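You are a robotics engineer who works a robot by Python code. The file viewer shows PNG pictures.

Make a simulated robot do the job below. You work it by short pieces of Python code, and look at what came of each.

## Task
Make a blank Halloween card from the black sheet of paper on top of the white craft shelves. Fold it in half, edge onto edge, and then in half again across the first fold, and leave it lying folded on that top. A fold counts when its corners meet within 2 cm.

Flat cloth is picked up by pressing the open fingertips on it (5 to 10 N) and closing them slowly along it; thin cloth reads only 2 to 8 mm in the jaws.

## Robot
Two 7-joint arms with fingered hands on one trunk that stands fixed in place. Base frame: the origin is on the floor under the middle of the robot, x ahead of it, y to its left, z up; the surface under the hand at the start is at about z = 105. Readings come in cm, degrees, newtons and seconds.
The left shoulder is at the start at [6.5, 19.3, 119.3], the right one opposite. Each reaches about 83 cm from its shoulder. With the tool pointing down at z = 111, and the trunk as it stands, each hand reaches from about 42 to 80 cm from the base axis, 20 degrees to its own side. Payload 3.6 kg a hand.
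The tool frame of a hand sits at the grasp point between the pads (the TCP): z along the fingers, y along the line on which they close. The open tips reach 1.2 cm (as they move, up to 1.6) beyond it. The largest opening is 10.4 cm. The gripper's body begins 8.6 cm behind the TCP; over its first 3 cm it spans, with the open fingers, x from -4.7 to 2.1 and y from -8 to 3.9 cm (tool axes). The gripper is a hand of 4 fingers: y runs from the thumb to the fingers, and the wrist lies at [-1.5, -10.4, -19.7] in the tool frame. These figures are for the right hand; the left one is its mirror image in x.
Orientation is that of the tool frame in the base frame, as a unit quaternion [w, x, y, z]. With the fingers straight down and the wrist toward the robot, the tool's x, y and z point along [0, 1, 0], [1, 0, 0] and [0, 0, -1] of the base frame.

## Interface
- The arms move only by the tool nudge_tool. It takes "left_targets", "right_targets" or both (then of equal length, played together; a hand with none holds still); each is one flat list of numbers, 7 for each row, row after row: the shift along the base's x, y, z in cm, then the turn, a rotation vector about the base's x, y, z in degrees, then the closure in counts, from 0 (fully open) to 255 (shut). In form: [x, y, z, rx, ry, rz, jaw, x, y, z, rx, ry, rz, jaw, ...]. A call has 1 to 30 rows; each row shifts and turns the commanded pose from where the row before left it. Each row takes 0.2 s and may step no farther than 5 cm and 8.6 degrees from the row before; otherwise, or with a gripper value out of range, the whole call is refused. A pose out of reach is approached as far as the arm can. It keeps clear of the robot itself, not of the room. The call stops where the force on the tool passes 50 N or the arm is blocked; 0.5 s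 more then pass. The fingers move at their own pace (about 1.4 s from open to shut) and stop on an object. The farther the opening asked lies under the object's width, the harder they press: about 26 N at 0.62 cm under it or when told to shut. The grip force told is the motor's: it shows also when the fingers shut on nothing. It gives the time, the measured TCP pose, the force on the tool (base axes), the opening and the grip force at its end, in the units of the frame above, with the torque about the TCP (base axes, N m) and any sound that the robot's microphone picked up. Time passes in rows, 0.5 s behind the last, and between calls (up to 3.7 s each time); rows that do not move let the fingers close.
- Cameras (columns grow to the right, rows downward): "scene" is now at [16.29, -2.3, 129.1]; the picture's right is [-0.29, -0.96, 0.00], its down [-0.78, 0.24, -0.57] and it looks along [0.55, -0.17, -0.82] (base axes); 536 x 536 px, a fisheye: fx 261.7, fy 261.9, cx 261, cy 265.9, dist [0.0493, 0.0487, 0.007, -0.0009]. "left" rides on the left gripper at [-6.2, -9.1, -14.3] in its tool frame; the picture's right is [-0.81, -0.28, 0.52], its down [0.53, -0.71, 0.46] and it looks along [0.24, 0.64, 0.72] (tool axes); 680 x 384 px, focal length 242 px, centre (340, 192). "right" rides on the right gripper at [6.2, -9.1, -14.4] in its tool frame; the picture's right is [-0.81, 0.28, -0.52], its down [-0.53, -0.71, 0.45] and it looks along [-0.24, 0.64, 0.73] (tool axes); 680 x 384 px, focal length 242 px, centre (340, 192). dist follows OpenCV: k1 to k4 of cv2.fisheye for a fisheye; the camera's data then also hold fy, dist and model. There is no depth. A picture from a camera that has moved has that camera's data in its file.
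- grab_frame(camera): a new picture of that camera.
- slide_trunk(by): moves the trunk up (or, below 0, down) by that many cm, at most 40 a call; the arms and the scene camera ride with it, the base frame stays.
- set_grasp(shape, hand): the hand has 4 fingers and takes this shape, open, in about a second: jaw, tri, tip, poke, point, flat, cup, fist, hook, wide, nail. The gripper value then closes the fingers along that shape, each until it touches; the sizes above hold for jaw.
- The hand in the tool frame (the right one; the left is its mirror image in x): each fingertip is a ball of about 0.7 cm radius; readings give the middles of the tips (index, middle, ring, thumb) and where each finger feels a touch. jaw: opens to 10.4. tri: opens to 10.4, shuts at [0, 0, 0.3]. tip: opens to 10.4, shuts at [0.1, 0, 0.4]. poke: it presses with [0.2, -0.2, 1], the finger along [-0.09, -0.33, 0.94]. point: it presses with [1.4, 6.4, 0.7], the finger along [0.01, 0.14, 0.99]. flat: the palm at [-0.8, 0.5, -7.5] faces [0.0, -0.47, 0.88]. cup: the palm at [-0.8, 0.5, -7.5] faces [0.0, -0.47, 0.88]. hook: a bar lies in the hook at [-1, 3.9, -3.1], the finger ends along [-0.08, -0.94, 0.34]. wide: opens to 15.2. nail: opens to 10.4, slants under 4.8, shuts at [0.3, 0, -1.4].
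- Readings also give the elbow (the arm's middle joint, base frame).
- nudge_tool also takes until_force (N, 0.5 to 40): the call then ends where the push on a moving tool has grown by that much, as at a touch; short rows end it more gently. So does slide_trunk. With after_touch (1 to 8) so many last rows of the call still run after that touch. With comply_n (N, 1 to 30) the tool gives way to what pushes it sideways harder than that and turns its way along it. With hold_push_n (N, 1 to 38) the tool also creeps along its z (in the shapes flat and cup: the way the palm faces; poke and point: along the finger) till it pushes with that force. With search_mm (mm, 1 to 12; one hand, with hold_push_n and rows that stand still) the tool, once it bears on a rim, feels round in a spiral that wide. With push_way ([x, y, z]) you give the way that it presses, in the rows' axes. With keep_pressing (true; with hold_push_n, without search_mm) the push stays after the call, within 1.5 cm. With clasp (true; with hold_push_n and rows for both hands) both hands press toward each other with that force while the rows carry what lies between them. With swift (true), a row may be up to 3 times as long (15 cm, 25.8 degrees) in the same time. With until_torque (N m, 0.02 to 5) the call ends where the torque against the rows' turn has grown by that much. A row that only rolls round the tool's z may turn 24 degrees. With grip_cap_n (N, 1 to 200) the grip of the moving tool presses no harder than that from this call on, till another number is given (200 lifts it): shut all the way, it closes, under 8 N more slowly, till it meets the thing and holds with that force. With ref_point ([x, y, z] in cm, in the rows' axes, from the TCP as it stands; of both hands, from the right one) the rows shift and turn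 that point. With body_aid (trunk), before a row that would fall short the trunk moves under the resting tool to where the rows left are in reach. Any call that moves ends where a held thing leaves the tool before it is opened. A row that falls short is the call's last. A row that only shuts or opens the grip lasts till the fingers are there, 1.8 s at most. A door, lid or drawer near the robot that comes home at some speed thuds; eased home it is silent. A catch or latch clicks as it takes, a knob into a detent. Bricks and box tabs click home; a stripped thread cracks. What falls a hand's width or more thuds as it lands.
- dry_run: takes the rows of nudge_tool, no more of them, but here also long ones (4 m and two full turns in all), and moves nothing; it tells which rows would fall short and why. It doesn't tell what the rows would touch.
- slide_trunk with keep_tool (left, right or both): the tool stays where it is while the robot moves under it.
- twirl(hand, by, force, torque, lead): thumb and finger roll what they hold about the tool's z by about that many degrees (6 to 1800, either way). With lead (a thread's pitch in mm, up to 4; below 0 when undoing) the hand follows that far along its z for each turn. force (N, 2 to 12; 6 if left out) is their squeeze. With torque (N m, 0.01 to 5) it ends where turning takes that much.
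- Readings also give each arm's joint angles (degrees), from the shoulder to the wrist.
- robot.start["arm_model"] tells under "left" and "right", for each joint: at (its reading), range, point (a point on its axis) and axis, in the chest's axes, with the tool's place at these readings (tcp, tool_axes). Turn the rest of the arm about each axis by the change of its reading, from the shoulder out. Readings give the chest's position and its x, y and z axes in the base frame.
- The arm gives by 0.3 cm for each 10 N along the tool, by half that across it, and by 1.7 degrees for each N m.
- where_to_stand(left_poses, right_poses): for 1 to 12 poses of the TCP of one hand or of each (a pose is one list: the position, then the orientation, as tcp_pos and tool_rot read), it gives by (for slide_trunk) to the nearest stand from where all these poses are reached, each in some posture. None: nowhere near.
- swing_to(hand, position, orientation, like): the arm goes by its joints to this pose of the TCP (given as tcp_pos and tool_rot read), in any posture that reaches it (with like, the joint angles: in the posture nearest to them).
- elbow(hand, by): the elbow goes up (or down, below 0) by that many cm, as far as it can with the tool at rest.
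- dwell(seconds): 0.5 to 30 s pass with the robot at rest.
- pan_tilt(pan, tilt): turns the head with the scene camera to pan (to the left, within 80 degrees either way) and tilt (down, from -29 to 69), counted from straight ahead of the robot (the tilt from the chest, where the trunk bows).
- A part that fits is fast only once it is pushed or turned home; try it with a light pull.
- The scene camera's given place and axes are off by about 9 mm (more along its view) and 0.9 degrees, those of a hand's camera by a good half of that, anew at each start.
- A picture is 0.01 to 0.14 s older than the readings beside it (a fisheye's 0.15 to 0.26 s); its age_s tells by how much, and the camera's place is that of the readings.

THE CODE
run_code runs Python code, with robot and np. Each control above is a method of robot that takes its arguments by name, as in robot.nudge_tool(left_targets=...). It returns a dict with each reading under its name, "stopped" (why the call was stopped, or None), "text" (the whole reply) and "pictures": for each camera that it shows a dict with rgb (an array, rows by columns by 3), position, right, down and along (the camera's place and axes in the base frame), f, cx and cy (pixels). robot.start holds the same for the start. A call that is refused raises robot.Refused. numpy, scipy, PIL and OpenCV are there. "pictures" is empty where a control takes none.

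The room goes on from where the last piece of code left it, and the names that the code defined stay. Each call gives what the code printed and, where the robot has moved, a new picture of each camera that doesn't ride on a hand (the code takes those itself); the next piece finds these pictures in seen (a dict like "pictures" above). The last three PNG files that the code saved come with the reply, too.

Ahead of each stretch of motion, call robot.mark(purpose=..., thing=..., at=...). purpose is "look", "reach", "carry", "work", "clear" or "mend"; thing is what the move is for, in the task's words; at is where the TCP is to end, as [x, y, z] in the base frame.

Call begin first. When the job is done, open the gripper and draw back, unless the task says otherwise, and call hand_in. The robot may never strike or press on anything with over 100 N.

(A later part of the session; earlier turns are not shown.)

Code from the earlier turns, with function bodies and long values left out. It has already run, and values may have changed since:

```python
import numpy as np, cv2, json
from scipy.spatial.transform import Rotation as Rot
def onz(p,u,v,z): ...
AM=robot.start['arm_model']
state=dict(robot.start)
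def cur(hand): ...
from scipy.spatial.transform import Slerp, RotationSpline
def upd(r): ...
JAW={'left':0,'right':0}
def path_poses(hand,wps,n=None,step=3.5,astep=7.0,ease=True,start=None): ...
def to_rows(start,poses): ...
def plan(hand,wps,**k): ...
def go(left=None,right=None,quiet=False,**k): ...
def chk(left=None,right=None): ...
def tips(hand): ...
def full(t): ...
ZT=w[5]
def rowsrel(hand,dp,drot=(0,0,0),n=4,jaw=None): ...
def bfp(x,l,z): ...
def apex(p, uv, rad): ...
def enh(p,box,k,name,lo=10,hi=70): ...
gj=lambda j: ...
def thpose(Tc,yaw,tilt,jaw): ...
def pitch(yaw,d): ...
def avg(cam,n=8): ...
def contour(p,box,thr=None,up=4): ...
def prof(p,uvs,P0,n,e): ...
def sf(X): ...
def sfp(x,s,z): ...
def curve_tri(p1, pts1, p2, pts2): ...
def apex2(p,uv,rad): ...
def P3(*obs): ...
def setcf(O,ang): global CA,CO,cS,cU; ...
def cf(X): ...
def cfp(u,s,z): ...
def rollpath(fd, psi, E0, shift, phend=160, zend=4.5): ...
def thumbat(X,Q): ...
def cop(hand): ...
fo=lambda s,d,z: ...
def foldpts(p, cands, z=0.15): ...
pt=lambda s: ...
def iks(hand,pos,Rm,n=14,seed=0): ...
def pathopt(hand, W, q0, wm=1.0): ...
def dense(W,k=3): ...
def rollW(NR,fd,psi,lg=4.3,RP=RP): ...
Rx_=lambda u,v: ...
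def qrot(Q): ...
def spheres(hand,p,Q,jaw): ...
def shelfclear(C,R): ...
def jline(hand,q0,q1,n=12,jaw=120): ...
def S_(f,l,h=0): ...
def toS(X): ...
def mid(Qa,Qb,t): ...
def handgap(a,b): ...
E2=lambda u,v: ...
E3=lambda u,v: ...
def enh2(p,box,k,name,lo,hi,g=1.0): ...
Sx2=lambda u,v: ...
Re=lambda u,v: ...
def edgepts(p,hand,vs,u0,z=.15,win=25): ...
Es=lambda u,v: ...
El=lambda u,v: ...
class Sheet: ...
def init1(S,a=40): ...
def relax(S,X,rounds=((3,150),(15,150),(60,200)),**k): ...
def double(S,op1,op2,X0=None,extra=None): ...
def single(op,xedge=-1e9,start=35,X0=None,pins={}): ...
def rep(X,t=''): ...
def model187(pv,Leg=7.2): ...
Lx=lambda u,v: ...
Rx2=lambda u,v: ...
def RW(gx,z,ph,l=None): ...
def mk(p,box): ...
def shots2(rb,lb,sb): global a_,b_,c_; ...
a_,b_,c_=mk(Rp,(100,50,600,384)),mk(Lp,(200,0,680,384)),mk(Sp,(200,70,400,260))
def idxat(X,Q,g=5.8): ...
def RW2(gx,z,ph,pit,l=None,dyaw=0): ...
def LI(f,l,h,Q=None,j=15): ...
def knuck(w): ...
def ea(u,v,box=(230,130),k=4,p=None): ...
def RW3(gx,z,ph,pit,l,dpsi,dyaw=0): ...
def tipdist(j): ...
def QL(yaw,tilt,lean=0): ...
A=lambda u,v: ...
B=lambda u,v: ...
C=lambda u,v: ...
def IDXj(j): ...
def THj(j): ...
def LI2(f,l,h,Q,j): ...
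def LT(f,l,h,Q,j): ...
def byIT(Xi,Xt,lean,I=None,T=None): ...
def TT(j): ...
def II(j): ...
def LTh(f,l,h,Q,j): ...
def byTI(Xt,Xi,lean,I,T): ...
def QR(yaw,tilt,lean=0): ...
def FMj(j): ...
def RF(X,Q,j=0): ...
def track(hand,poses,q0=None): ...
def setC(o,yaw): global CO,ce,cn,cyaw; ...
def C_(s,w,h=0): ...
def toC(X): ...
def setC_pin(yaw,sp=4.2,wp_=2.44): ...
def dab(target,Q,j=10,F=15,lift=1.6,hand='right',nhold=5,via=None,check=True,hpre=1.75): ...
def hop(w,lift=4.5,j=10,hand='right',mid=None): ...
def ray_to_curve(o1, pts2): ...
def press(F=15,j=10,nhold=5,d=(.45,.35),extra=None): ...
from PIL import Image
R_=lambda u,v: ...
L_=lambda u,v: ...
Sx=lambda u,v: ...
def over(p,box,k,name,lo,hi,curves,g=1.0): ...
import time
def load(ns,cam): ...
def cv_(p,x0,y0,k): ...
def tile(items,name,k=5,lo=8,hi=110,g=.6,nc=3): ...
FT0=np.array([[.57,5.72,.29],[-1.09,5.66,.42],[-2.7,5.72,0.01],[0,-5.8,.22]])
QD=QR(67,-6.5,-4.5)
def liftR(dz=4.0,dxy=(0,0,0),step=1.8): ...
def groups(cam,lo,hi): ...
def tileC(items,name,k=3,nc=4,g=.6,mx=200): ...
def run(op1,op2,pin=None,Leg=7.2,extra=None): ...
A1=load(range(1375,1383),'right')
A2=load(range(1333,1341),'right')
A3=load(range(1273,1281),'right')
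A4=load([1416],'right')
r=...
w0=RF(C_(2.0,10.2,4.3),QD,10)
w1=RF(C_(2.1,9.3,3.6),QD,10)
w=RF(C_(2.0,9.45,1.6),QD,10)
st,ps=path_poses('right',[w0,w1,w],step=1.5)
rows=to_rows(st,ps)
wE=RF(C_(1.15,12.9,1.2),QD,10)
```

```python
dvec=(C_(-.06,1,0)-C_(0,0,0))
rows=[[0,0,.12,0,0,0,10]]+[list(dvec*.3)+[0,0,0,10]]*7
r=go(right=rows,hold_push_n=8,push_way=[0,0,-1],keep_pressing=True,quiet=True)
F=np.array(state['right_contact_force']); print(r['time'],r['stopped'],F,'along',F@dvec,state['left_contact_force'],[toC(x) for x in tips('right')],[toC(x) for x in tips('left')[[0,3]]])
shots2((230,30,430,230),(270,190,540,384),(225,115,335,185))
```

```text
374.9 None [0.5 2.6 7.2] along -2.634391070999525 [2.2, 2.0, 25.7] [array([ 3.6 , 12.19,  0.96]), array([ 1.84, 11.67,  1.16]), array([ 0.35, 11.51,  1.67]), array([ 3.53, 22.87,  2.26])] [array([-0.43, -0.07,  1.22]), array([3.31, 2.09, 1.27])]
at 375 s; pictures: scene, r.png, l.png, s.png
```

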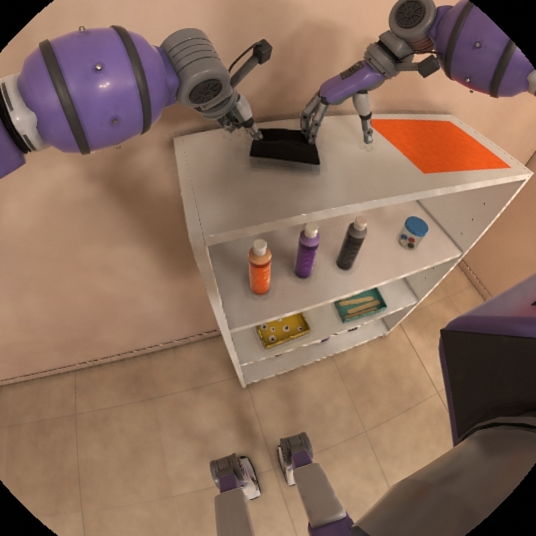

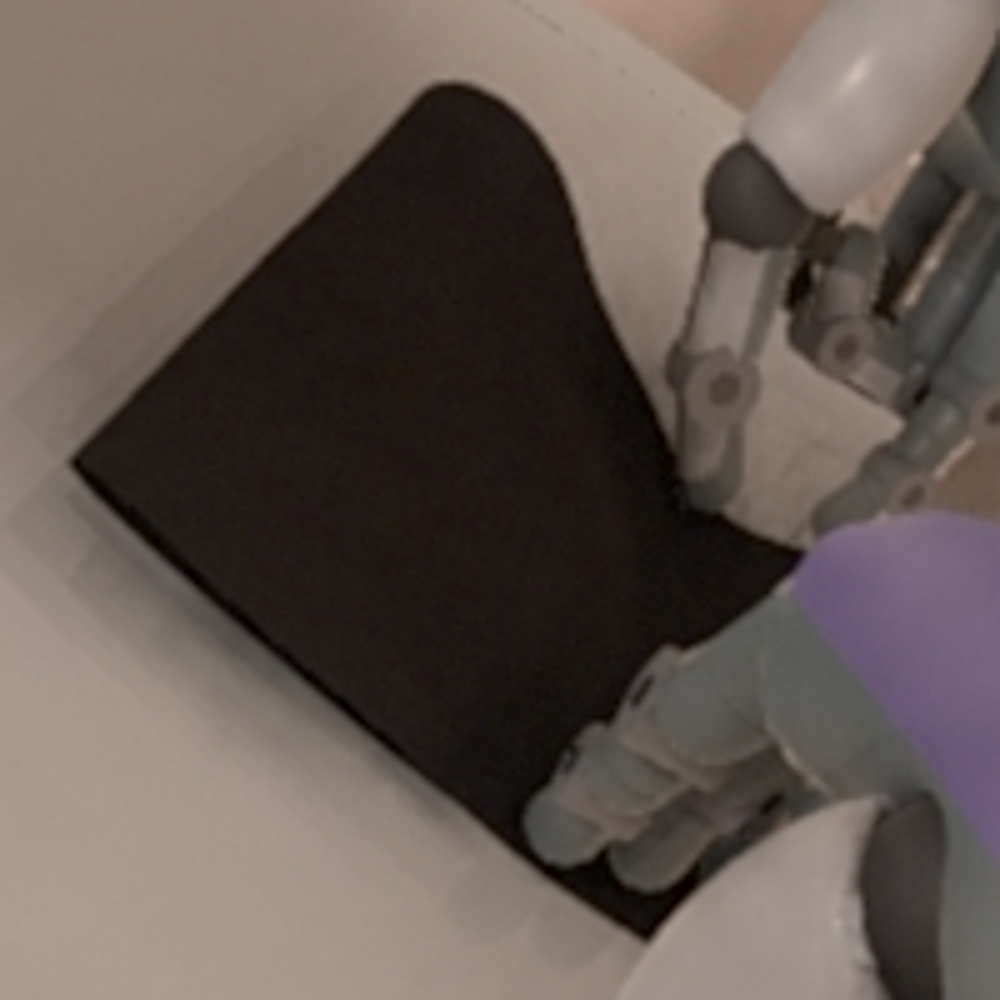

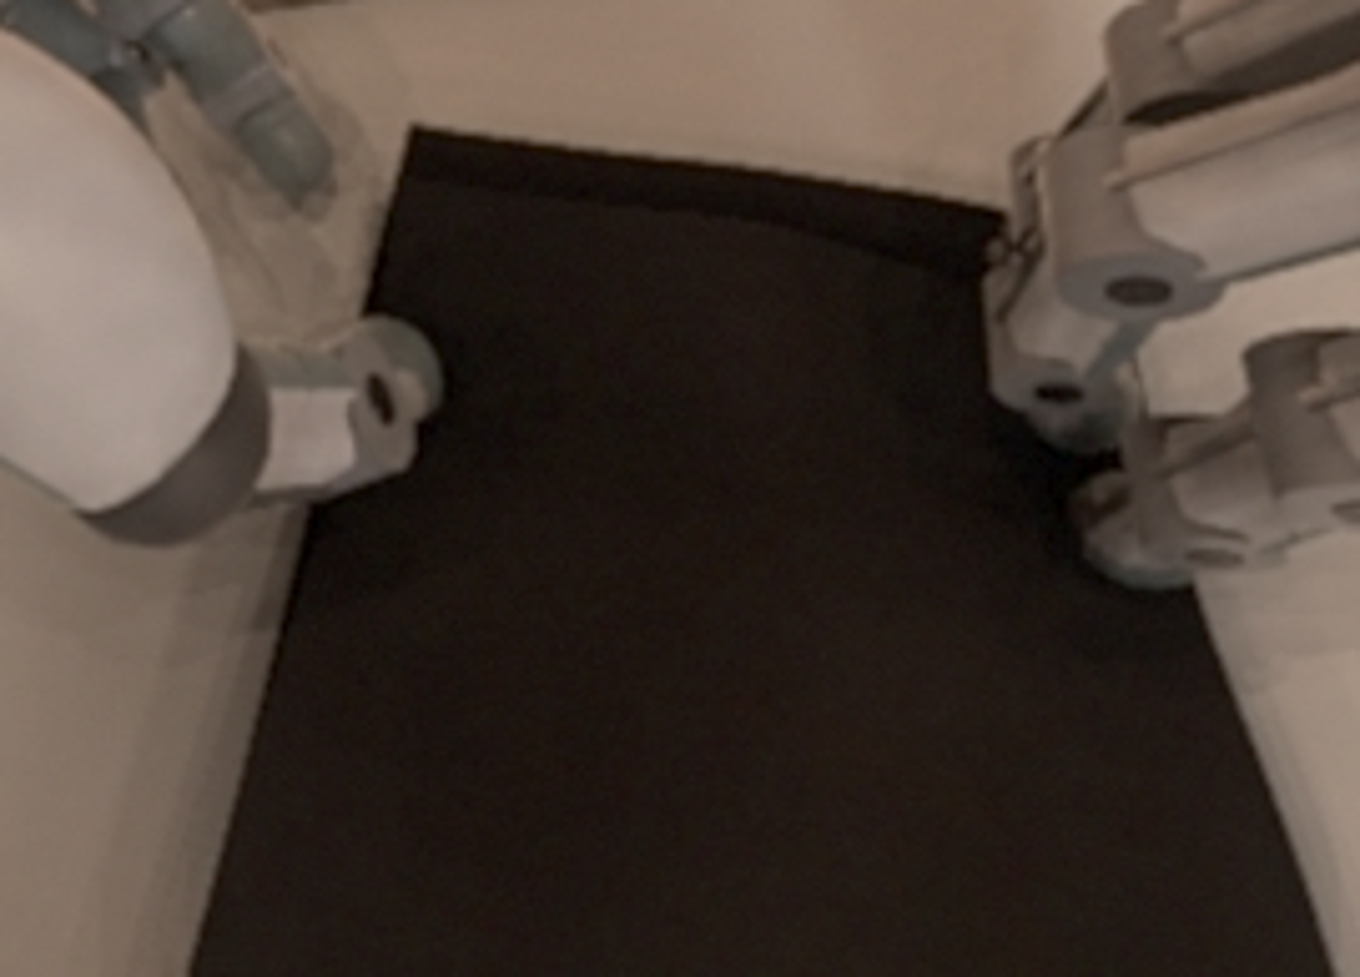

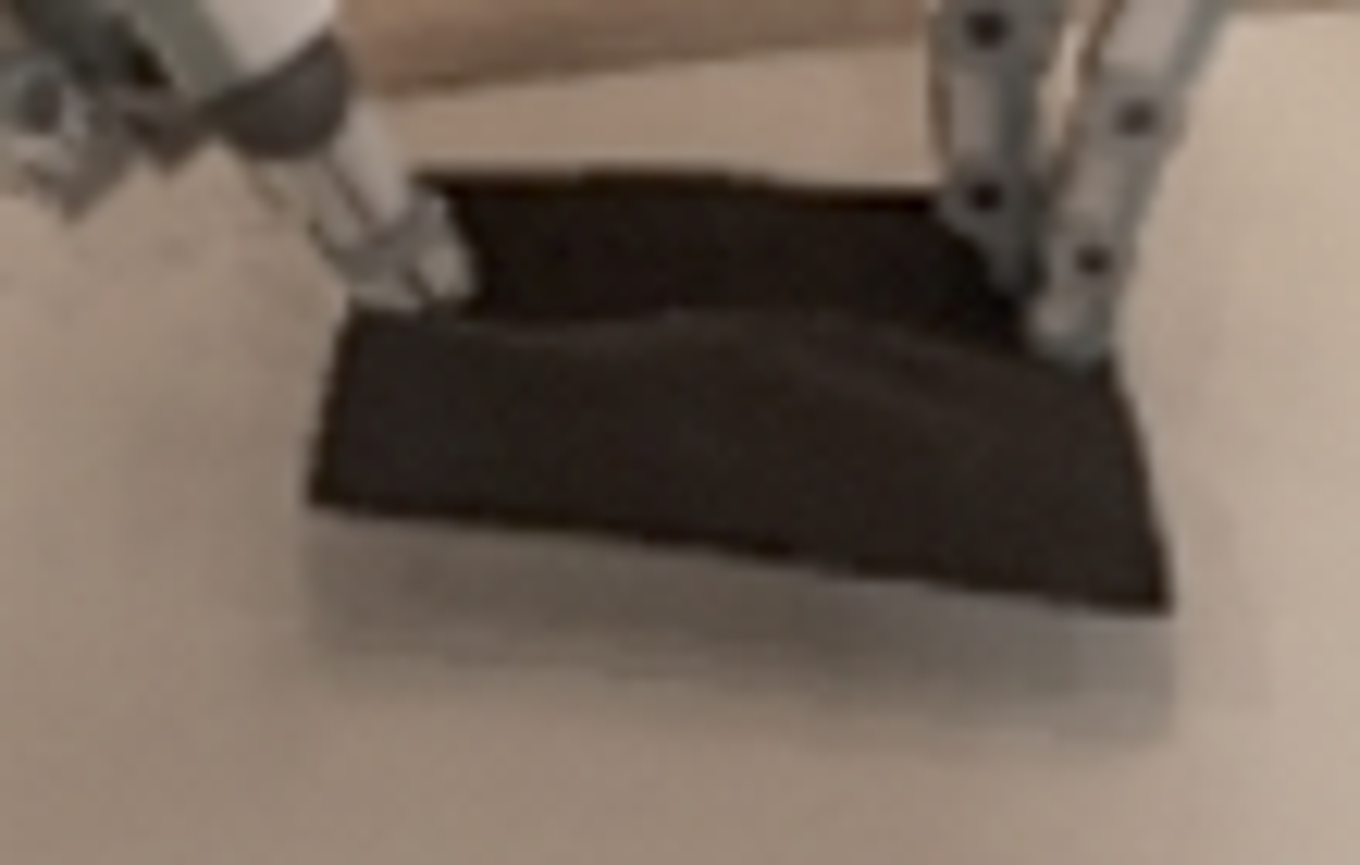

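```python
CAM={'left':(np.array([-6.2,-9.1,-14.3]),np.array([[-.81,-.28,.52],[.53,-.71,.46],[.24,.64,.72]])),'right':(np.array([6.2,-9.1,-14.4]),np.array([[-.81,.28,-.52],[-.53,-.71,.45],[-.24,.64,.73]]))}
for nm,o in dict(nearR=(a_(70,461),c_(1171,612)),nearL=(a_(420,100),c_(308,500))).items():
    X,e=P3(*o); print(nm,toC(X),X,e)
for nm,o in dict(lowFL=b_(412,126),lowFR=b_(1005,213)).items(): print(nm,toC(onz(*o,ZT+.1)),onz(*o,ZT+.1))
print(state['left_joint angles'],state['right_joint angles'],AM['left']['range'])
```

```text
nearR [13.07 12.47  1.59] [ 47.59 -21.86 106.36] [0.03, 0.03]
nearL [12.41  1.26  2.47] [ 52.23 -11.63 107.25] [0.2, 0.2]
lowFL [-1.93  1.66  0.1 ] [ 65.47 -17.14 104.87]
lowFR [-1.7  11.53  0.1 ] [ 61.72 -26.27 104.87]
[124.8, 8.6, -96.4, 79.0, -119.5, 53.7, -80.6] [-34.4, 122.1, 62.0, 80.8, 127.3, -65.8, -53.8] [[-66.0, 170.0], [-23.0, 147.0], [-147.0, 147.0], [2.0, 144.0], [-164.0, 164.0], [-115.0, 115.0], [-172.0, 172.0]]
at 375 s; pictures: none, as the robot has not moved
```

```python
cardP=np.array([[65.5,-17.1,0],[61.3,-27.3,0],[47.1,-21.5,0],[51.6,-11,0],[64,-16.5,7],[60,-26.5,6],[52,-11,3]])+[0,0,ZT]
def viewq(hand,p,Q,jaw):
    c,B=CAM[hand]; cp=p+Q@c; Bw=B@Q.T; D=(cardP-cp)@Bw.T
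    if D[:,2].min()<5: return None
    uv=242*D[:,:2]/D[:,2:]; 
    if np.abs(uv[:,0]).max()>300 or np.abs(uv[:,1]).max()>172: return None
    C,R=spheres(hand,p,Q,jaw); C,R=C[:-1],R[:-1]
    for X in cardP:
        d=X-cp; L=np.linalg.norm(d); d/=L; t=np.clip((C-cp)@d,0,L)
        if (np.linalg.norm(cp+t[:,None]*d-C,axis=1)-R).min()<.4: return None
    return cp
def search(hand,camf,n=60000,seed=0,jaw=158,maxang=80):
    rng=np.random.default_rng(seed); p0,Q0=cur(hand); out=[]
    rv=rng.normal(size=(n,3)); rv*=(np.radians(maxang)*rng.random(n)**.5/np.linalg.norm(rv,axis=1))[:,None]; Qs_=Rot.from_rotvec(rv).as_matrix()@Q0
    for Q,a in zip(Qs_,np.degrees(np.linalg.norm(rv,axis=1))):
        cp=camf(rng); p=cp-Q@CAM[hand][0]
        if viewq(hand,p,Q,jaw) is None: continue
        C,R=spheres(hand,p,Q,jaw)
        if shelfclear(C,R)[0]<2.2 or (C[:,0]+R).max()>68.5: continue
        if (np.linalg.norm(C[:,None]-cardP[None],axis=2)-R[:,None]).min()<3.5: continue
        el=np.degrees(np.arctan2(cp[2]-ZT-2,np.linalg.norm(cp[:2]-[57,-18])))
        out.append((a+1.5*np.linalg.norm(p-p0)+2.5*el,a,el,p,Q,cp))
    return sorted(out,key=lambda o:o[0])
oL=search('left',lambda g:np.array([g.uniform(54,65),g.uniform(0,12),ZT+g.uniform(5,15)]),maxang=110)
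print(len(oL))
goodL=[]
for o in oL[:40]:
    st,ps=path_poses('left',[(cur('left')[0]+[0,0,5],cur('left')[1],158),(o[3],o[4],158)],step=6,astep=14); tr=track('left',ps)
    if max(x[1] for x in tr)<.4: goodL.append(o); print(round(o[0]),round(o[1]),round(o[2]),o[3].round(1),o[5].round(1),o[4][:,2].round(2),tr[-1][0])
    if len(goodL)>5: break
```

```text
21
Traceback (most recent call last):
  File "code305", line 28, in <module>
    st,ps=path_poses('left',[(cur('left')[0]+[0,0,5],cur('left')[1],158),(o[3],o[4],158)],step=6,astep=14); tr=track('left',ps)
                                                                                                               ~~~~~^^^^^^^^^^^
  File "code240", line 4, in track
    for p,Q in poses:
        ^^^
ValueError: too many values to unpack (expected 2)
at 375 s; pictures: none, as the robot has not moved
```

```python
def search(hand,camf,aim,n=15000,seed=0,jaw=158,wel=2.5):
    rng=np.random.default_rng(seed); p0,Q0=cur(hand); out=[]; c,B=CAM[hand]; U,_,Vt=np.linalg.svd(B); B=U@Vt
    for i in range(n):
        cp=camf(rng); d=aim-cp; d/=np.linalg.norm(d)
        dc=np.array([rng.uniform(-.9,.9),rng.uniform(-.55,.55),1]); dt=dc@B/np.linalg.norm(dc)
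        Qa=Rot.align_vectors([d],[Q0@dt])[0].as_matrix()@Q0; Q=Rot.from_rotvec(d*rng.normal()*.8).as_matrix()@Qa
        p=cp-Q@c; C,R=spheres(hand,p,Q,jaw)
        if shelfclear(C,R)[0]<2.2 or (C[:,0]+R).max()>68.5: continue
        if (np.linalg.norm(C[:,None]-cardP[None],axis=2)-R[:,None]).min()<3.5: continue
        if viewq(hand,p,Q,jaw) is None: continue
        a=np.degrees(Rot.from_matrix(Q@Q0.T).magnitude()); el=np.degrees(np.arctan2(cp[2]-aim[2],np.linalg.norm(cp[:2]-aim[:2])))
        out.append((a+1.5*np.linalg.norm(p-p0)+wel*el+2*np.linalg.norm(cp-aim),a,el,p,Q,cp))
    return sorted(out,key=lambda o:o[0])
def feas(hand,os_,jaw,nmax=6,ntry=60):
    good=[]
    for o in os_[:ntry]:
        st,ps=path_poses(hand,[(cur(hand)[0]+[0,0,5],cur(hand)[1],jaw),(o[3],o[4],jaw)],step=8,astep=20); tr=track(hand,[x[:2] for x in ps])
        if max(x[1] for x in tr)<.4:
            good.append(o); print(round(o[0]),'ang',round(o[1]),'el',round(o[2]),o[3].round(1),o[5].round(1),o[4][:,2].round(2),tr[-1][0])
        if len(good)>=nmax: break
    return good
oL=search('left',lambda g:np.array([g.uniform(52,66),g.uniform(-2,12),ZT+g.uniform(5,15)]),np.array([57.5,-15,ZT+2]))
print(len(oL)); goodL=feas('left',oL,158)
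```

```text
40
167 ang 79 el 8 [ 62.8  -4.9 110.6] [ 52.6  10.  110.3] [ 0.12 -0.89 -0.44] [ 109.   30.  -94.   67. -157.  -41. -104.]
171 ang 88 el 11 [ 63.2 -10.3 113. ] [ 55.1   5.7 110.9] [ 0.04 -0.93 -0.38] [ 110.   16.  -94.   50. -156.  -53. -104.]
175 ang 87 el 12 [ 62.1  -8.8 111.5] [ 55.2   7.9 111.5] [-0.08 -0.89 -0.45] [ 117.   16. -111.   48. -146.  -60.  -99.]
176 ang 74 el 11 [ 61.4  -3.6 112. ] [ 52.2  11.9 111.9] [-0.05 -0.95 -0.3 ] [ 109.   31.  -96.   68. -148.  -45.  -93.]
180 ang 87 el 12 [ 63.3  -7.9 114.1] [ 53.3   6.9 111.7] [ 0.19 -0.9  -0.39] [ 107.   25.  -85.   64. -162.  -40. -109.]
184 ang 83 el 17 [ 62.1  -8.9 113.1] [ 52.3   6.2 113.3] [ 0.14 -0.85 -0.51] [ 117.   25. -101.   68. -152.  -38. -109.]
at 375 s; pictures: none, as the robot has not moved
```

```python
oR=search('right',lambda g:np.array([g.uniform(45,62),g.uniform(-50,-38),ZT+g.uniform(7,18)]),np.array([56,-23,ZT+2]),jaw=10,wel=2.0,n=20000)
print(len(oR)); goodR=feas('right',oR,10,nmax=8)
```

```text
914
146 ang 48 el 21 [ 60.1 -30.5 112.1] [ 45.6 -40.9 114.8] [ 0.51  0.48 -0.71] [-65. 110.  94.  74. 164. -53. -95.]
146 ang 65 el 12 [ 57.6 -30.8 110.6] [ 49.6 -47.  112. ] [ 0.48  0.6  -0.64] [ -64.  122.   93.   50.  164.  -90. -129.]
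146 ang 41 el 21 [ 61.6 -35.1 111.3] [ 45.8 -43.  115.5] [ 0.57  0.27 -0.77] [-51. 109.  79.  73. 158. -49. -95.]
147 ang 34 el 22 [ 59.3 -37.3 109.6] [ 45.5 -46.4 117. ] [ 0.53  0.09 -0.85] [ -44.  112.   74.   69.  143.  -63. -101.]
147 ang 26 el 24 [ 57.6 -37.8 109.9] [ 45.2 -47.5 118.9] [ 0.31  0.23 -0.92] [-46. 116.  74.  57. 150. -75. -91.]
148 ang 57 el 18 [ 58.9 -27.7 111.2] [ 50.1 -43.3 113.9] [ 0.4   0.58 -0.72] [ -62.  125.   90.   52.  164.  -85. -116.]
149 ang 45 el 25 [ 59.7 -28.  112.1] [ 46.6 -40.1 115.8] [ 0.43  0.5  -0.75] [-59. 115.  87.  70. 164. -60. -95.]
150 ang 42 el 19 [ 59.3 -35.9 110.6] [ 47.8 -48.8 116.1] [ 0.42  0.4  -0.82] [ -54.  122.   81.   45.  161.  -84. -109.]
at 375 s; pictures: none, as the robot has not moved
```

```python
o=goodR[7]
pl,Ql=cur('left'); pr,Qr=cur('right')
stR,psR=path_poses('right',[(pr+[0,0,6.0],Qr,10),((pr+o[3])/2+[0,-1,5.0],(Slerp([0,1],Rot.from_matrix([Qr,o[4]]))(.45)).as_matrix(),10),(o[3],o[4],10)],step=2.4,astep=7)
psR=[(pr,Qr,10)]*2+psR
stL,psL=path_poses('left',[(pl+[0,0.3,4.5],Ql,158),(pl+[0,3,8.0],Ql,158)],n=7)
psL=psL+[psL[-1]]*(len(psR)-len(psL))
rowsR=to_rows(stR,psR); rowsR[2][2]+=.2
rowsL=to_rows((pl-[0,0,.03*25],Ql),psL)
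print(len(rowsR),full(chk(left=rowsL,right=rowsR)),min(shelfclear(*spheres('right',*x))[0] for x in psR[4:]),max((spheres('right',*x)[0][:,0]+spheres('right',*x)[1]).max() for x in psR))
robot.mark(purpose='look',thing='black sheet of paper',at=list(o[3]))
go(left=rowsL,right=rowsR)
Sp=avg('scene',16);Lp=avg('left',16);Rp=avg('right',16)
for nm,p in (('l',Lp),('r',Rp)):
    im=(np.clip(p['rgb']/200,0,1)**.6*255).astype(np.uint8); Image.fromarray(im).resize((1360,768),Image.LANCZOS).save(nm+'.png')
enh2(Sp,(232,85,337,185),10,'s.png',5,70,.8)
```

```text
14 every row is in reach 2.370511046266839 62.64197649799715
t 378.6 stopped None
  left [62.24, -12.29, 113.09] [0.197, 0.651, 0.714, -0.167] F [0.0, -0.3, -0.7] gap 4.02 0.1 q [131.1, 12.4, -91.6, 79.5, -109.5, 59.4, -88.9]
  right [59.46, -36.18, 110.41] [0.212, 0.038, 0.955, 0.206] F [0.1, -0.2, 0.2] gap 9.51 0.0 q [-53.5, 121.8, 79.7, 45.9, 160.1, -83.4, -109.7]
   > left joints allow a turn about the tool's z of: [50.0, -60.0]
   > right joints allow a turn about the tool's z of: [60.0, -20.0]
at 379 s; pictures: scene, l.png, r.png, s.png
```

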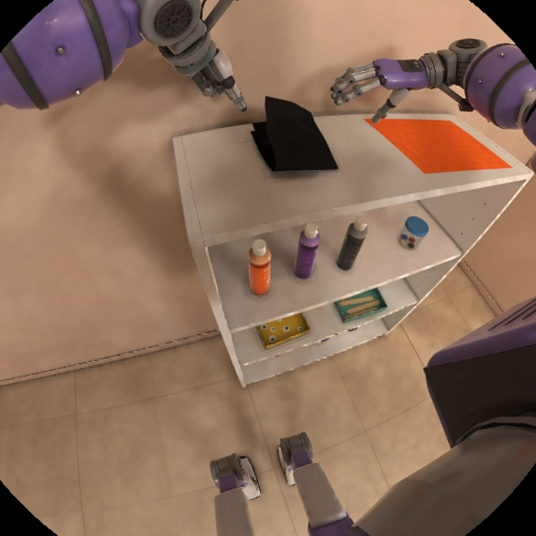

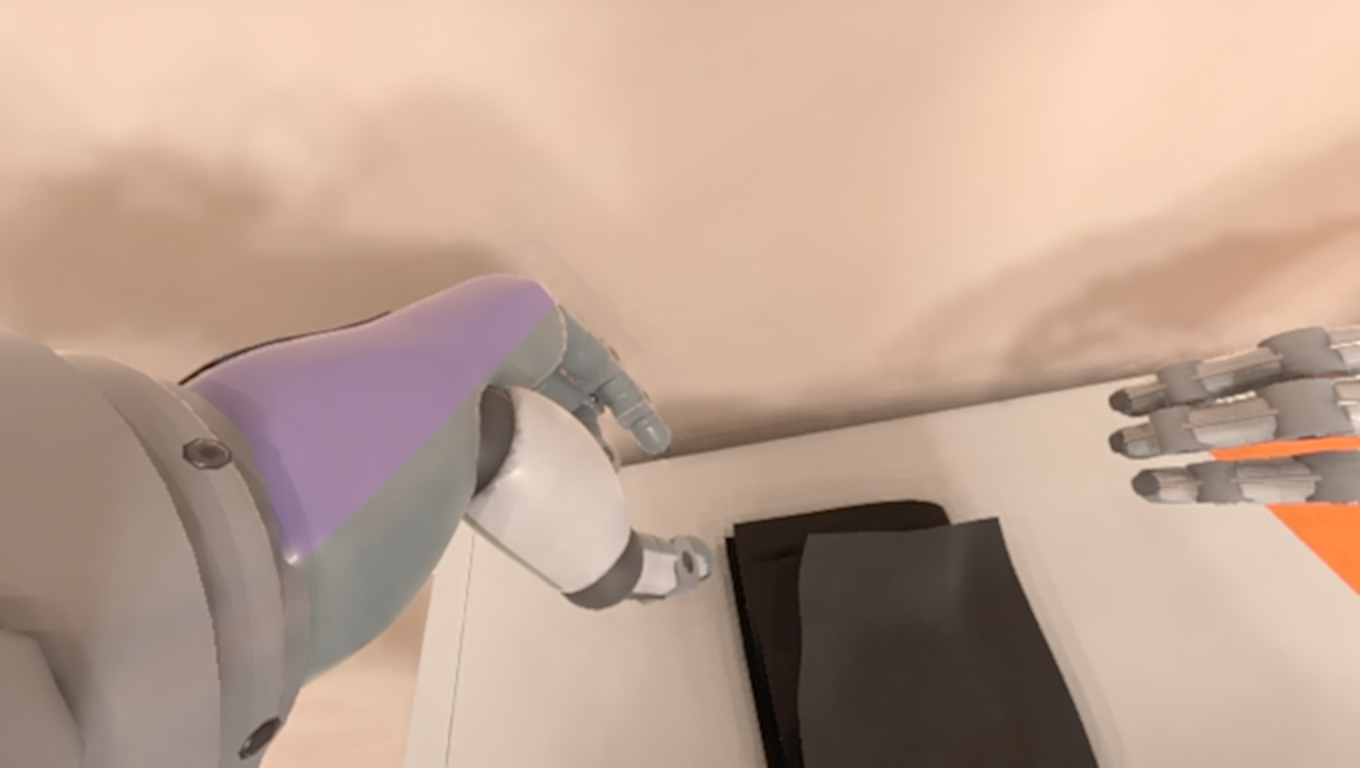

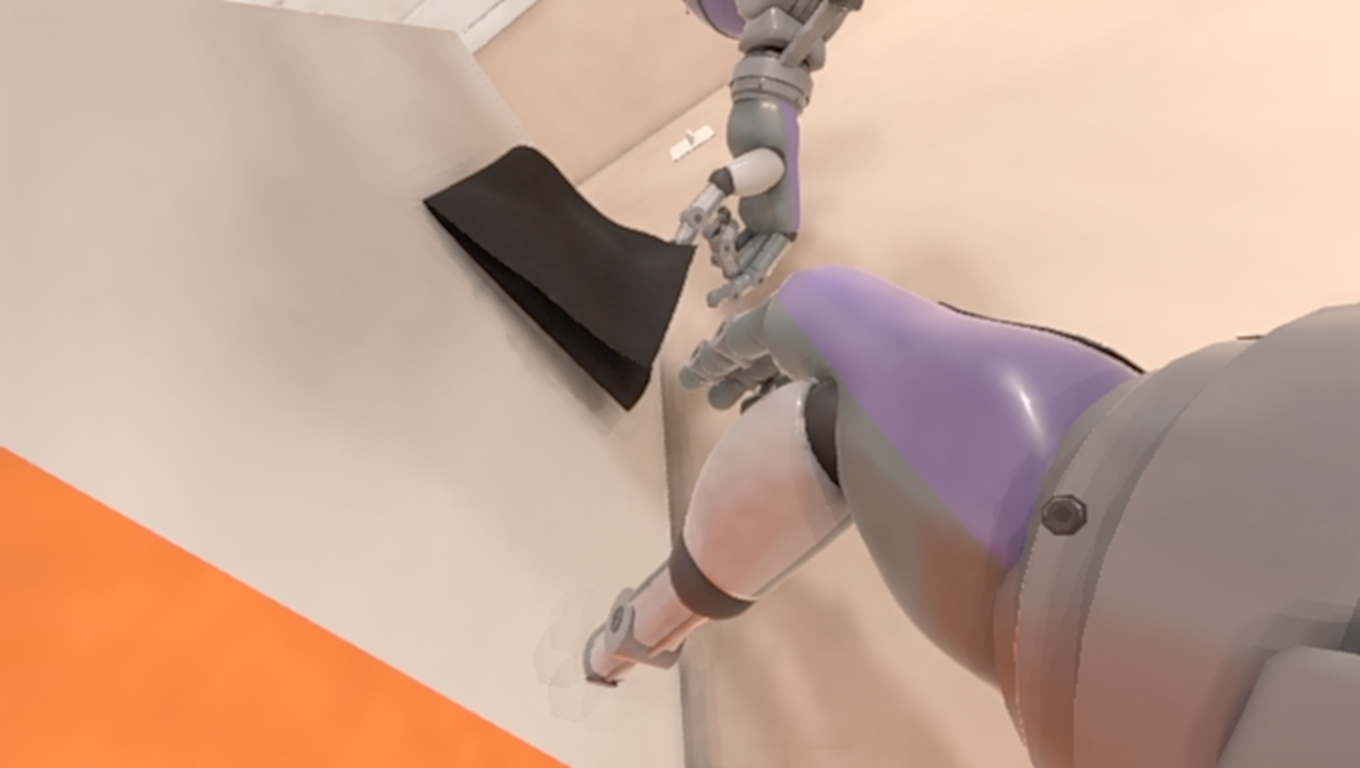

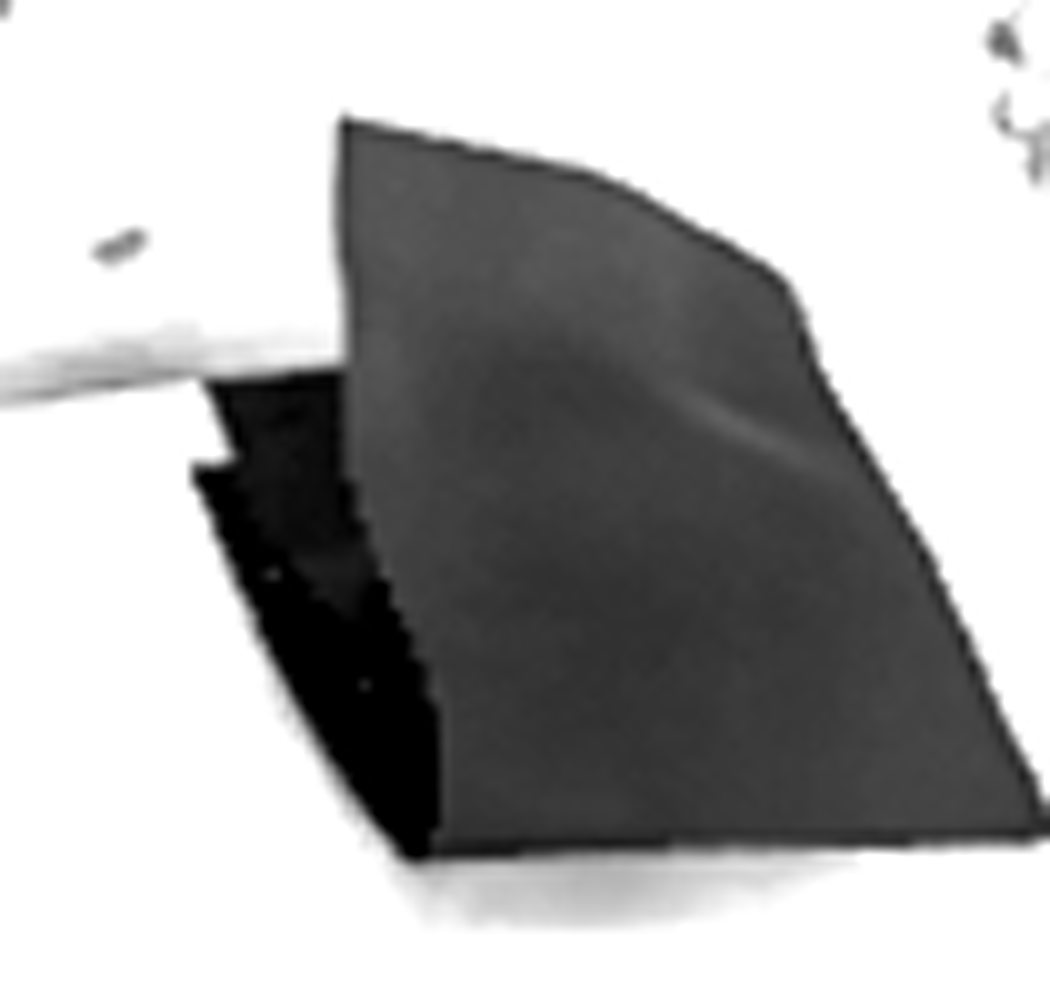

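```python
enh2(Rp,(205,62,360,212),7,'r.png',5,50,.8)
enh2(Lp,(355,240,560,384),6.5,'l.png',2,40,.8)
enh2(Rp,(270,130,345,212),14,'re.png',5,32,.8)
```

```text
at 379 s; pictures: r.png, l.png, re.png
```

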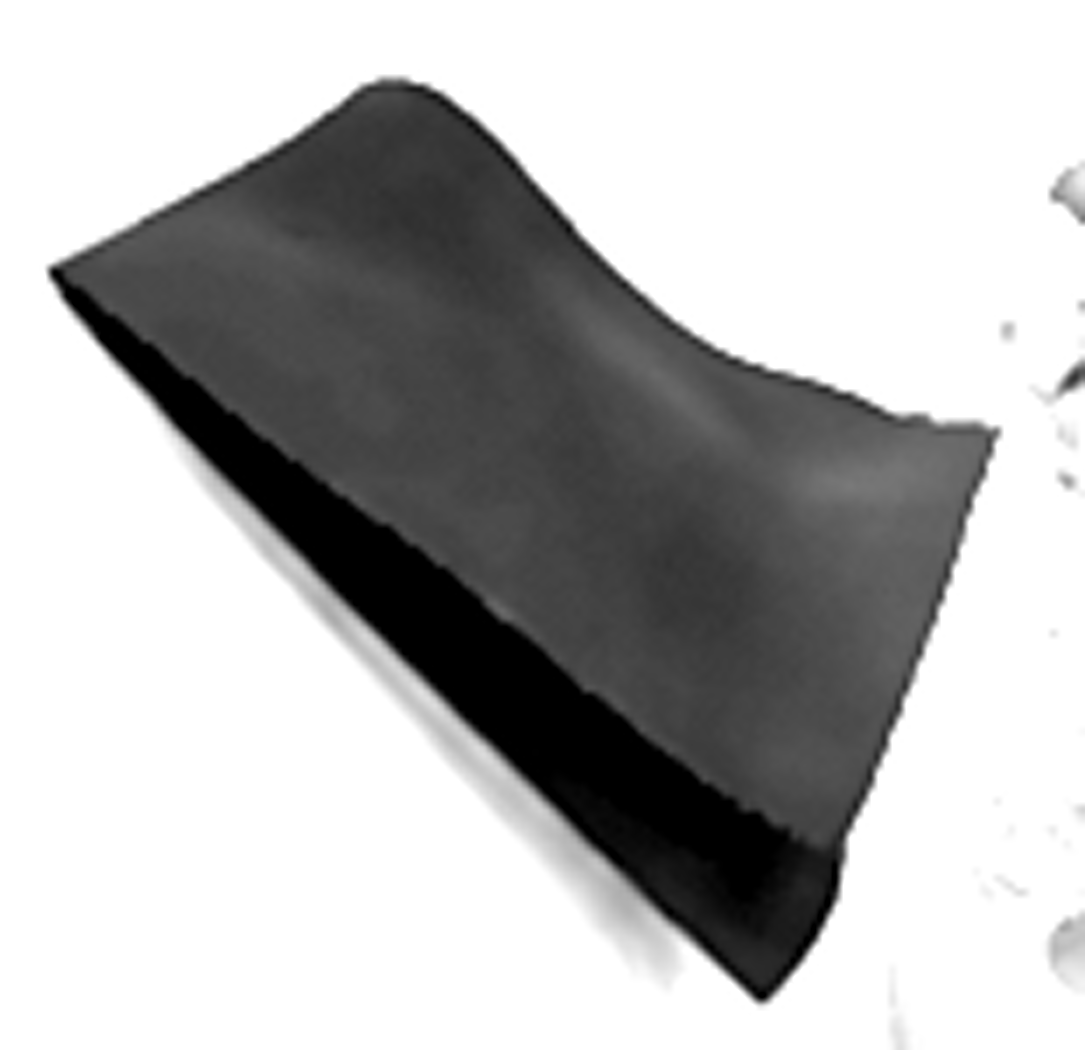

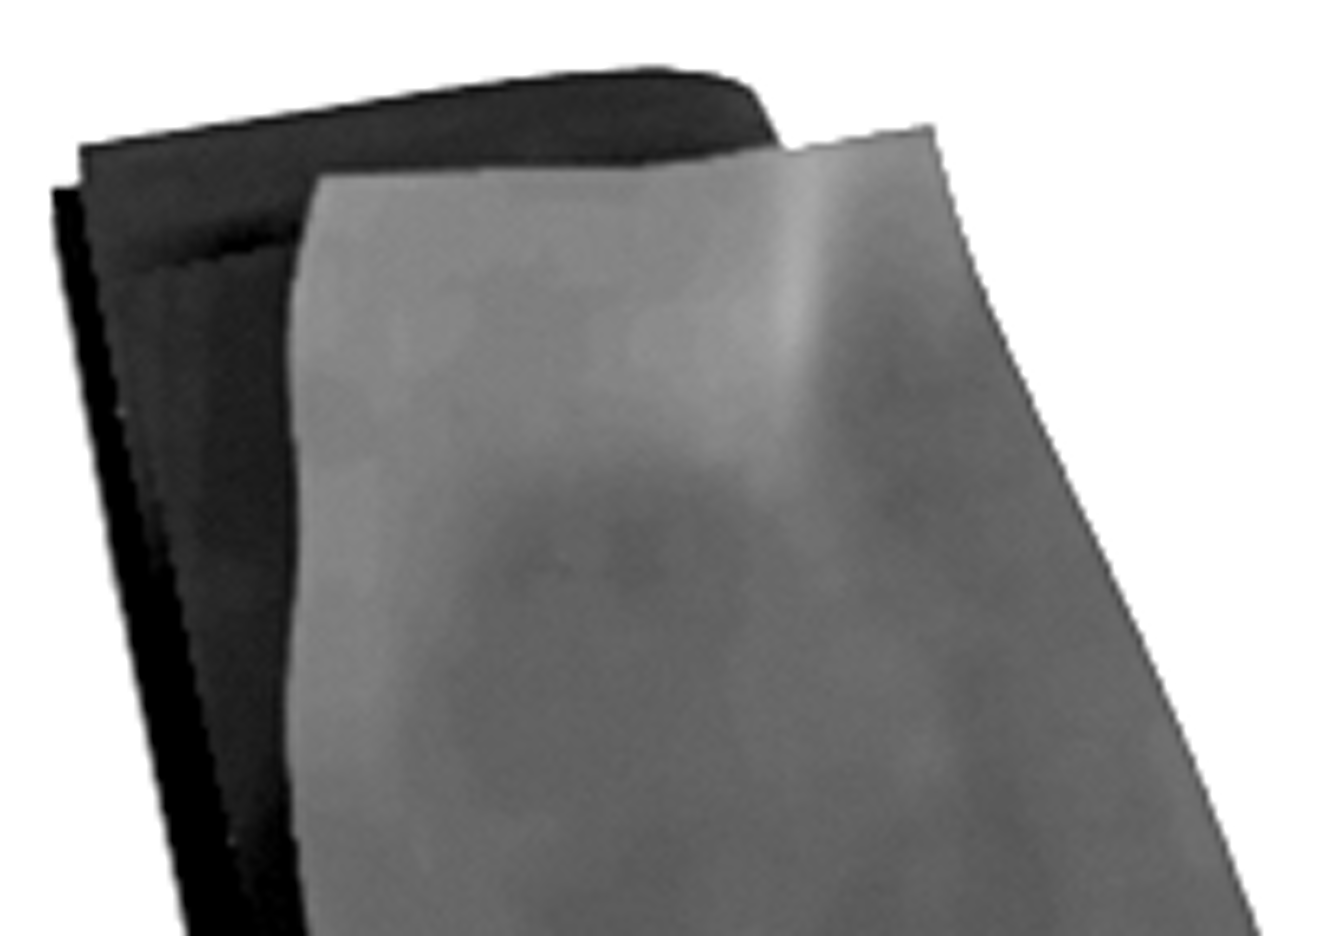

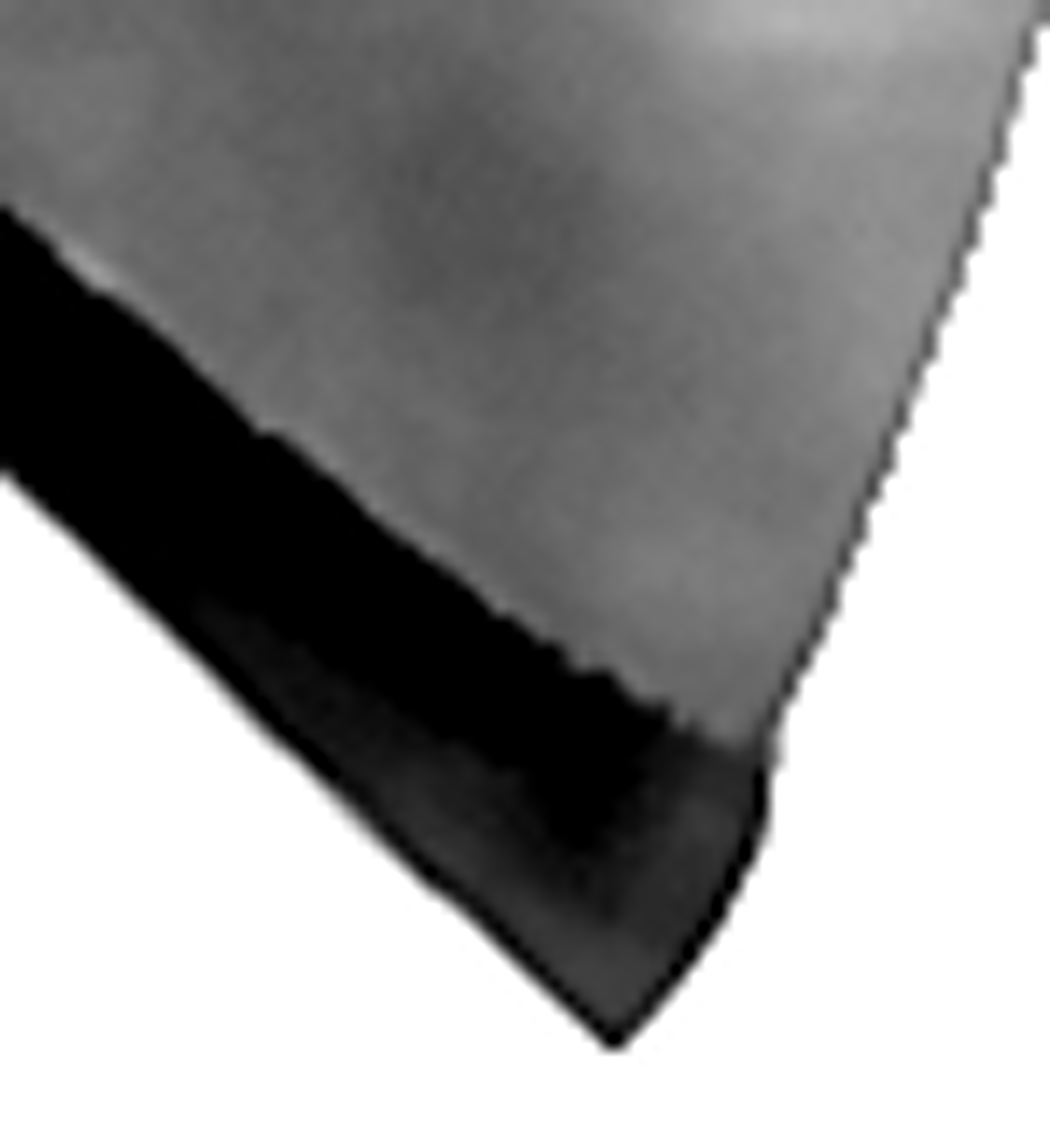

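```python
rC,lC,sC=cv_(Rp,205,62,7),cv_(Lp,355,240,6.5),cv_(Sp,232,85,10)
K={}
for nm,o in dict(c1=(lC(53,188),sC(191,464)),c2=(lC(80,146),sC(202,380)),c4=(lC(320,178),sC(342,116),rC(999,428)),tFR=(lC(933,126),sC(791,281),rC(835,852)),lFR=(lC(750,88),rC(764,1003)),apex=(rC(47,269),sC(1055,840))).items():
    X,e=P3(*o); K[nm]=X; print(nm,X,(X[2]-ZT).round(2),e)
for a,b in (('apex','tFR'),('apex','lFR'),('apex','c1'),('apex','c2'),('apex','c4'),('tFR','c4'),('lFR','c1'),('lFR','c2'),('tFR','lFR'),('c1','c4'),('c1','c2')): print(a,b,np.linalg.norm(K[a]-K[b]).round(2))
d=K['lFR']-K['apex']; yw=np.degrees(np.arctan2(d[1],d[0])); print('yaw',yw)
setC([K['c1'][0],K['c1'][1],ZT],yw)
for k in K: print(k,toC(K[k]))
print('c3',[toC(onz(*lC(112,274),ZT+h)) for h in (1.5,2,2.5,3)])
# L4 left edge: scene against right camera
le=[rC(*x) for x in [(330,112),(360,86),(392,76),(440,92),(500,148),(570,228),(640,297),(720,352),(810,384),(900,415),(999,428)]]
P_=[]
for x in [(342,116),(337,220),(345,320),(348,440),(362,530),(395,600),(425,670),(440,740),(440,800)]:
    X,d=ray_to_curve(sC(*x),le); print('L4 left',toC(X),d)
fe=[lC(*x) for x in [(320,178),(480,170),(640,167),(790,150),(933,126)]]
for x in [(420,135),(500,153),(590,173),(650,202),(720,240),(791,281)]:
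    X,d=ray_to_curve(sC(*x),fe); print('L4 far',toC(X),d)
re_=[rC(*x) for x in [(60,275),(150,348),(250,428),(350,502),(440,565),(510,622),(600,700),(700,778),(835,852)]]
for x in [(815,350),(860,440),(920,540),(970,650),(1020,760)]:
    X,d=ray_to_curve(sC(*x),re_); print('top right',toC(X),d)
l2=[lC(*x) for x in [(80,146),(300,112),(500,80),(650,66),(720,75),(750,88)]]
for x in [(785,980),(810,945),(832,905),(840,870)]:
    X,d=ray_to_curve(rC(*x),l2); print('L2 far',toC(X),d)
```

```text
c1 [ 62.78 -14.91 105.99] 1.22 [0.08, 0.08]
c2 [ 62.52 -15.15 107.83] 3.06 [0.03, 0.03]
c4 [ 58.86 -16.58 113.86] 9.09 [0.11, 0.14, 0.06]
tFR [ 60.11 -26.15 109.23] 4.46 [0.19, 0.36, 0.24]
lFR [ 62.17 -25.87 106.21] 1.44 [0.01, 0.01]
apex [ 47.43 -25.37 105.07] 0.3 [0.0, 0.0]
apex tFR 13.36
apex lFR 14.79
apex c1 18.59
apex c2 18.42
apex c4 16.88
tFR c4 10.71
lFR c1 10.98
lFR c2 10.85
tFR lFR 3.67
c1 c4 8.95
c1 c2 1.87
yaw -1.978123770514354
c1 [0.   0.   1.22]
c2 [0.26 0.25 3.06]
c4 [3.87 1.8  9.09]
tFR [ 2.29 11.32  4.46]
lFR [ 0.23 10.98  1.44]
apex [14.98 10.98  0.3 ]
c3 [array([1.55, 0.47, 1.5 ]), array([1.74, 0.4 , 2.  ]), array([1.94, 0.33, 2.5 ]), array([2.13, 0.26, 3.  ])]
L4 left [3.28 2.08 8.98] 4.83
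L4 left [4.86 1.53 7.74] 0.17
L4 left [6.18 1.28 6.5 ] 0.15
L4 left [7.77 0.86 5.08] 0.03
L4 left [9.48 0.59 4.3 ] 0.04
L4 left [11.24  0.6   3.94] 0.04
L4 left [13.    0.52  3.66] 0.11
L4 left [14.3   0.35  3.2 ] 0.15
L4 left [14.82  0.21  2.48] 0.05
L4 far [3.88 3.26 8.74] 0.17
L4 far [3.91 4.68 8.32] 0.3
L4 far [3.81 6.38 7.8 ] 0.01
L4 far [3.58 7.63 7.1 ] 0.21
L4 far [3.16 9.24 6.12] 0.04
L4 far [ 2.69 10.99  5.02] 1.68
top right [ 3.19 11.41  3.8 ] 0.11
top right [ 5.42 11.42  2.96] 0.16
top right [ 8.27 11.37  2.34] 0.15
top right [10.82 11.23  1.52] 0.06
top right [13.29 11.08  0.8 ] 0.05
L2 far [-0.4  9.5  1.4] 0.03
L2 far [-0.12  9.31  2.12] 0.65
L2 far [0.2  8.99 2.8 ] 0.77
L2 far [0.37 8.26 3.08] 0.05
at 379 s; pictures: none, as the robot has not moved
```

```python
print(state['left_fingertips'],JAW)
FL0=np.array(state['left_fingertips'])
def LTH(X,Q,j=158): return (np.array(X)-Q@FL0[3],Q,j)
QP=QL(5,9,28)
for Q in (QL(5,1.5,30),QL(5,9,28),QL(5,-7,28)):
    w=LTH(C_(4.3,3.0,1.2),Q); print([toC(w[0]+Q@x) for x in FL0])
print([toC(x) for x in tips('left')])
for yw in (80,88):
    Q=QR(yw,-6.5,-4.5); w0=RF(C_(3.2,9.6,6.5),Q,10); w=RF(C_(2.4,9.7,1.6),Q,10); wE=RF(C_(2.2,13,1.2),Q,10)
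    rows=plan('right',[w0,w,wE],step=2.4); print(yw,len(rows),full(chk(right=rows)),[toC(w[0]+Q@x) for x in FT0],handgap(LTH(C_(4.3,3.0,1.2),QL(5,9,28)),w))
```

```text
[[0.01, 2.7, 0.37], [0.77, -0.34, -4.72], [2.56, -0.68, -5.48], [-0.09, -2.73, 0.31]] {'left': 158, 'right': 10}
[array([-1.07,  2.21,  1.22]), array([ 2.46, -0.54,  5.18]), array([ 3.05, -2.41,  4.93]), array([4.3, 3. , 1.2])]
[array([-0.98,  1.89,  1.85]), array([ 3.13, -0.43,  5.51]), array([ 3.82, -2.27,  5.29]), array([4.3, 3. , 1.2])]
[array([-1.07,  2.59,  0.52]), array([ 1.7 , -0.31,  4.95]), array([ 2.18, -2.22,  4.81]), array([4.3, 3. , 1.2])]
[array([-2.07, -2.78,  8.04]), array([ 1.43, -5.54, 12.02]), array([ 2.02, -7.41, 11.78]), array([ 3.3 , -2.01,  8.05])]
80 12 every row is in reach [array([4.06, 9.49, 1.53]), array([2.42, 9.79, 1.54]), array([0.85, 9.91, 2.07]), array([ 5.2 , 20.88,  2.95])] (np.float64(4.5), (np.int64(12), np.int64(1)))
88 12 every row is in reach [array([4.07, 9.72, 1.53]), array([2.41, 9.79, 1.54]), array([0.83, 9.69, 2.07]), array([ 3.61, 21.16,  2.95])] (np.float64(4.7), (np.int64(12), np.int64(1)))
at 379 s; pictures: scene
```

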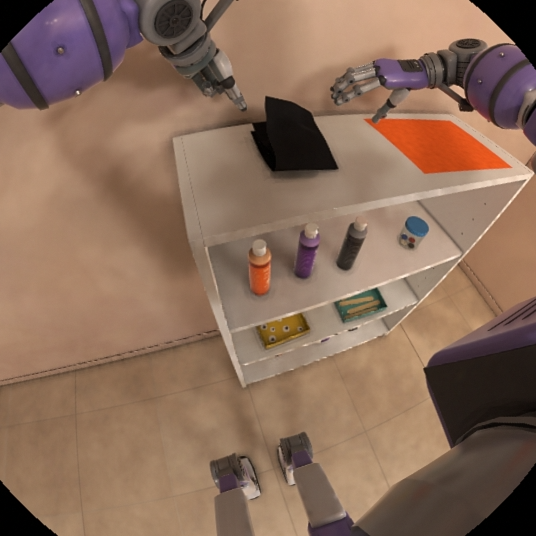

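```python
RF0,LF0,SF0=Rp,Lp,Sp
t0_=time.time(); r=upd(robot.dwell(seconds=30)); print(r['time'],time.time()-t0_)
Rn,Ln=avg('right',8),avg('left',8)
for a,b,box in ((RF0,Rn,(205,62,360,212)),(LF0,Ln,(355,240,560,384))):
    A=a['rgb'].mean(2)[box[1]:box[3],box[0]:box[2]]<60; B=b['rgb'].mean(2)[box[1]:box[3],box[0]:box[2]]<60
    print(A.sum(),B.sum(),(A^B).sum(),np.argwhere(A).mean(0),np.argwhere(B).mean(0))
enh2(Rn,(205,62,360,212),7,'r.png',5,50,.8)
```

```text
408.6 22.824605703353882
10008 9974 342 [75.97 81.81] [75.36 82.29]
19989 20106 117 [81.53 91.07] [81.49 90.88]
at 409 s; pictures: scene, r.png
```

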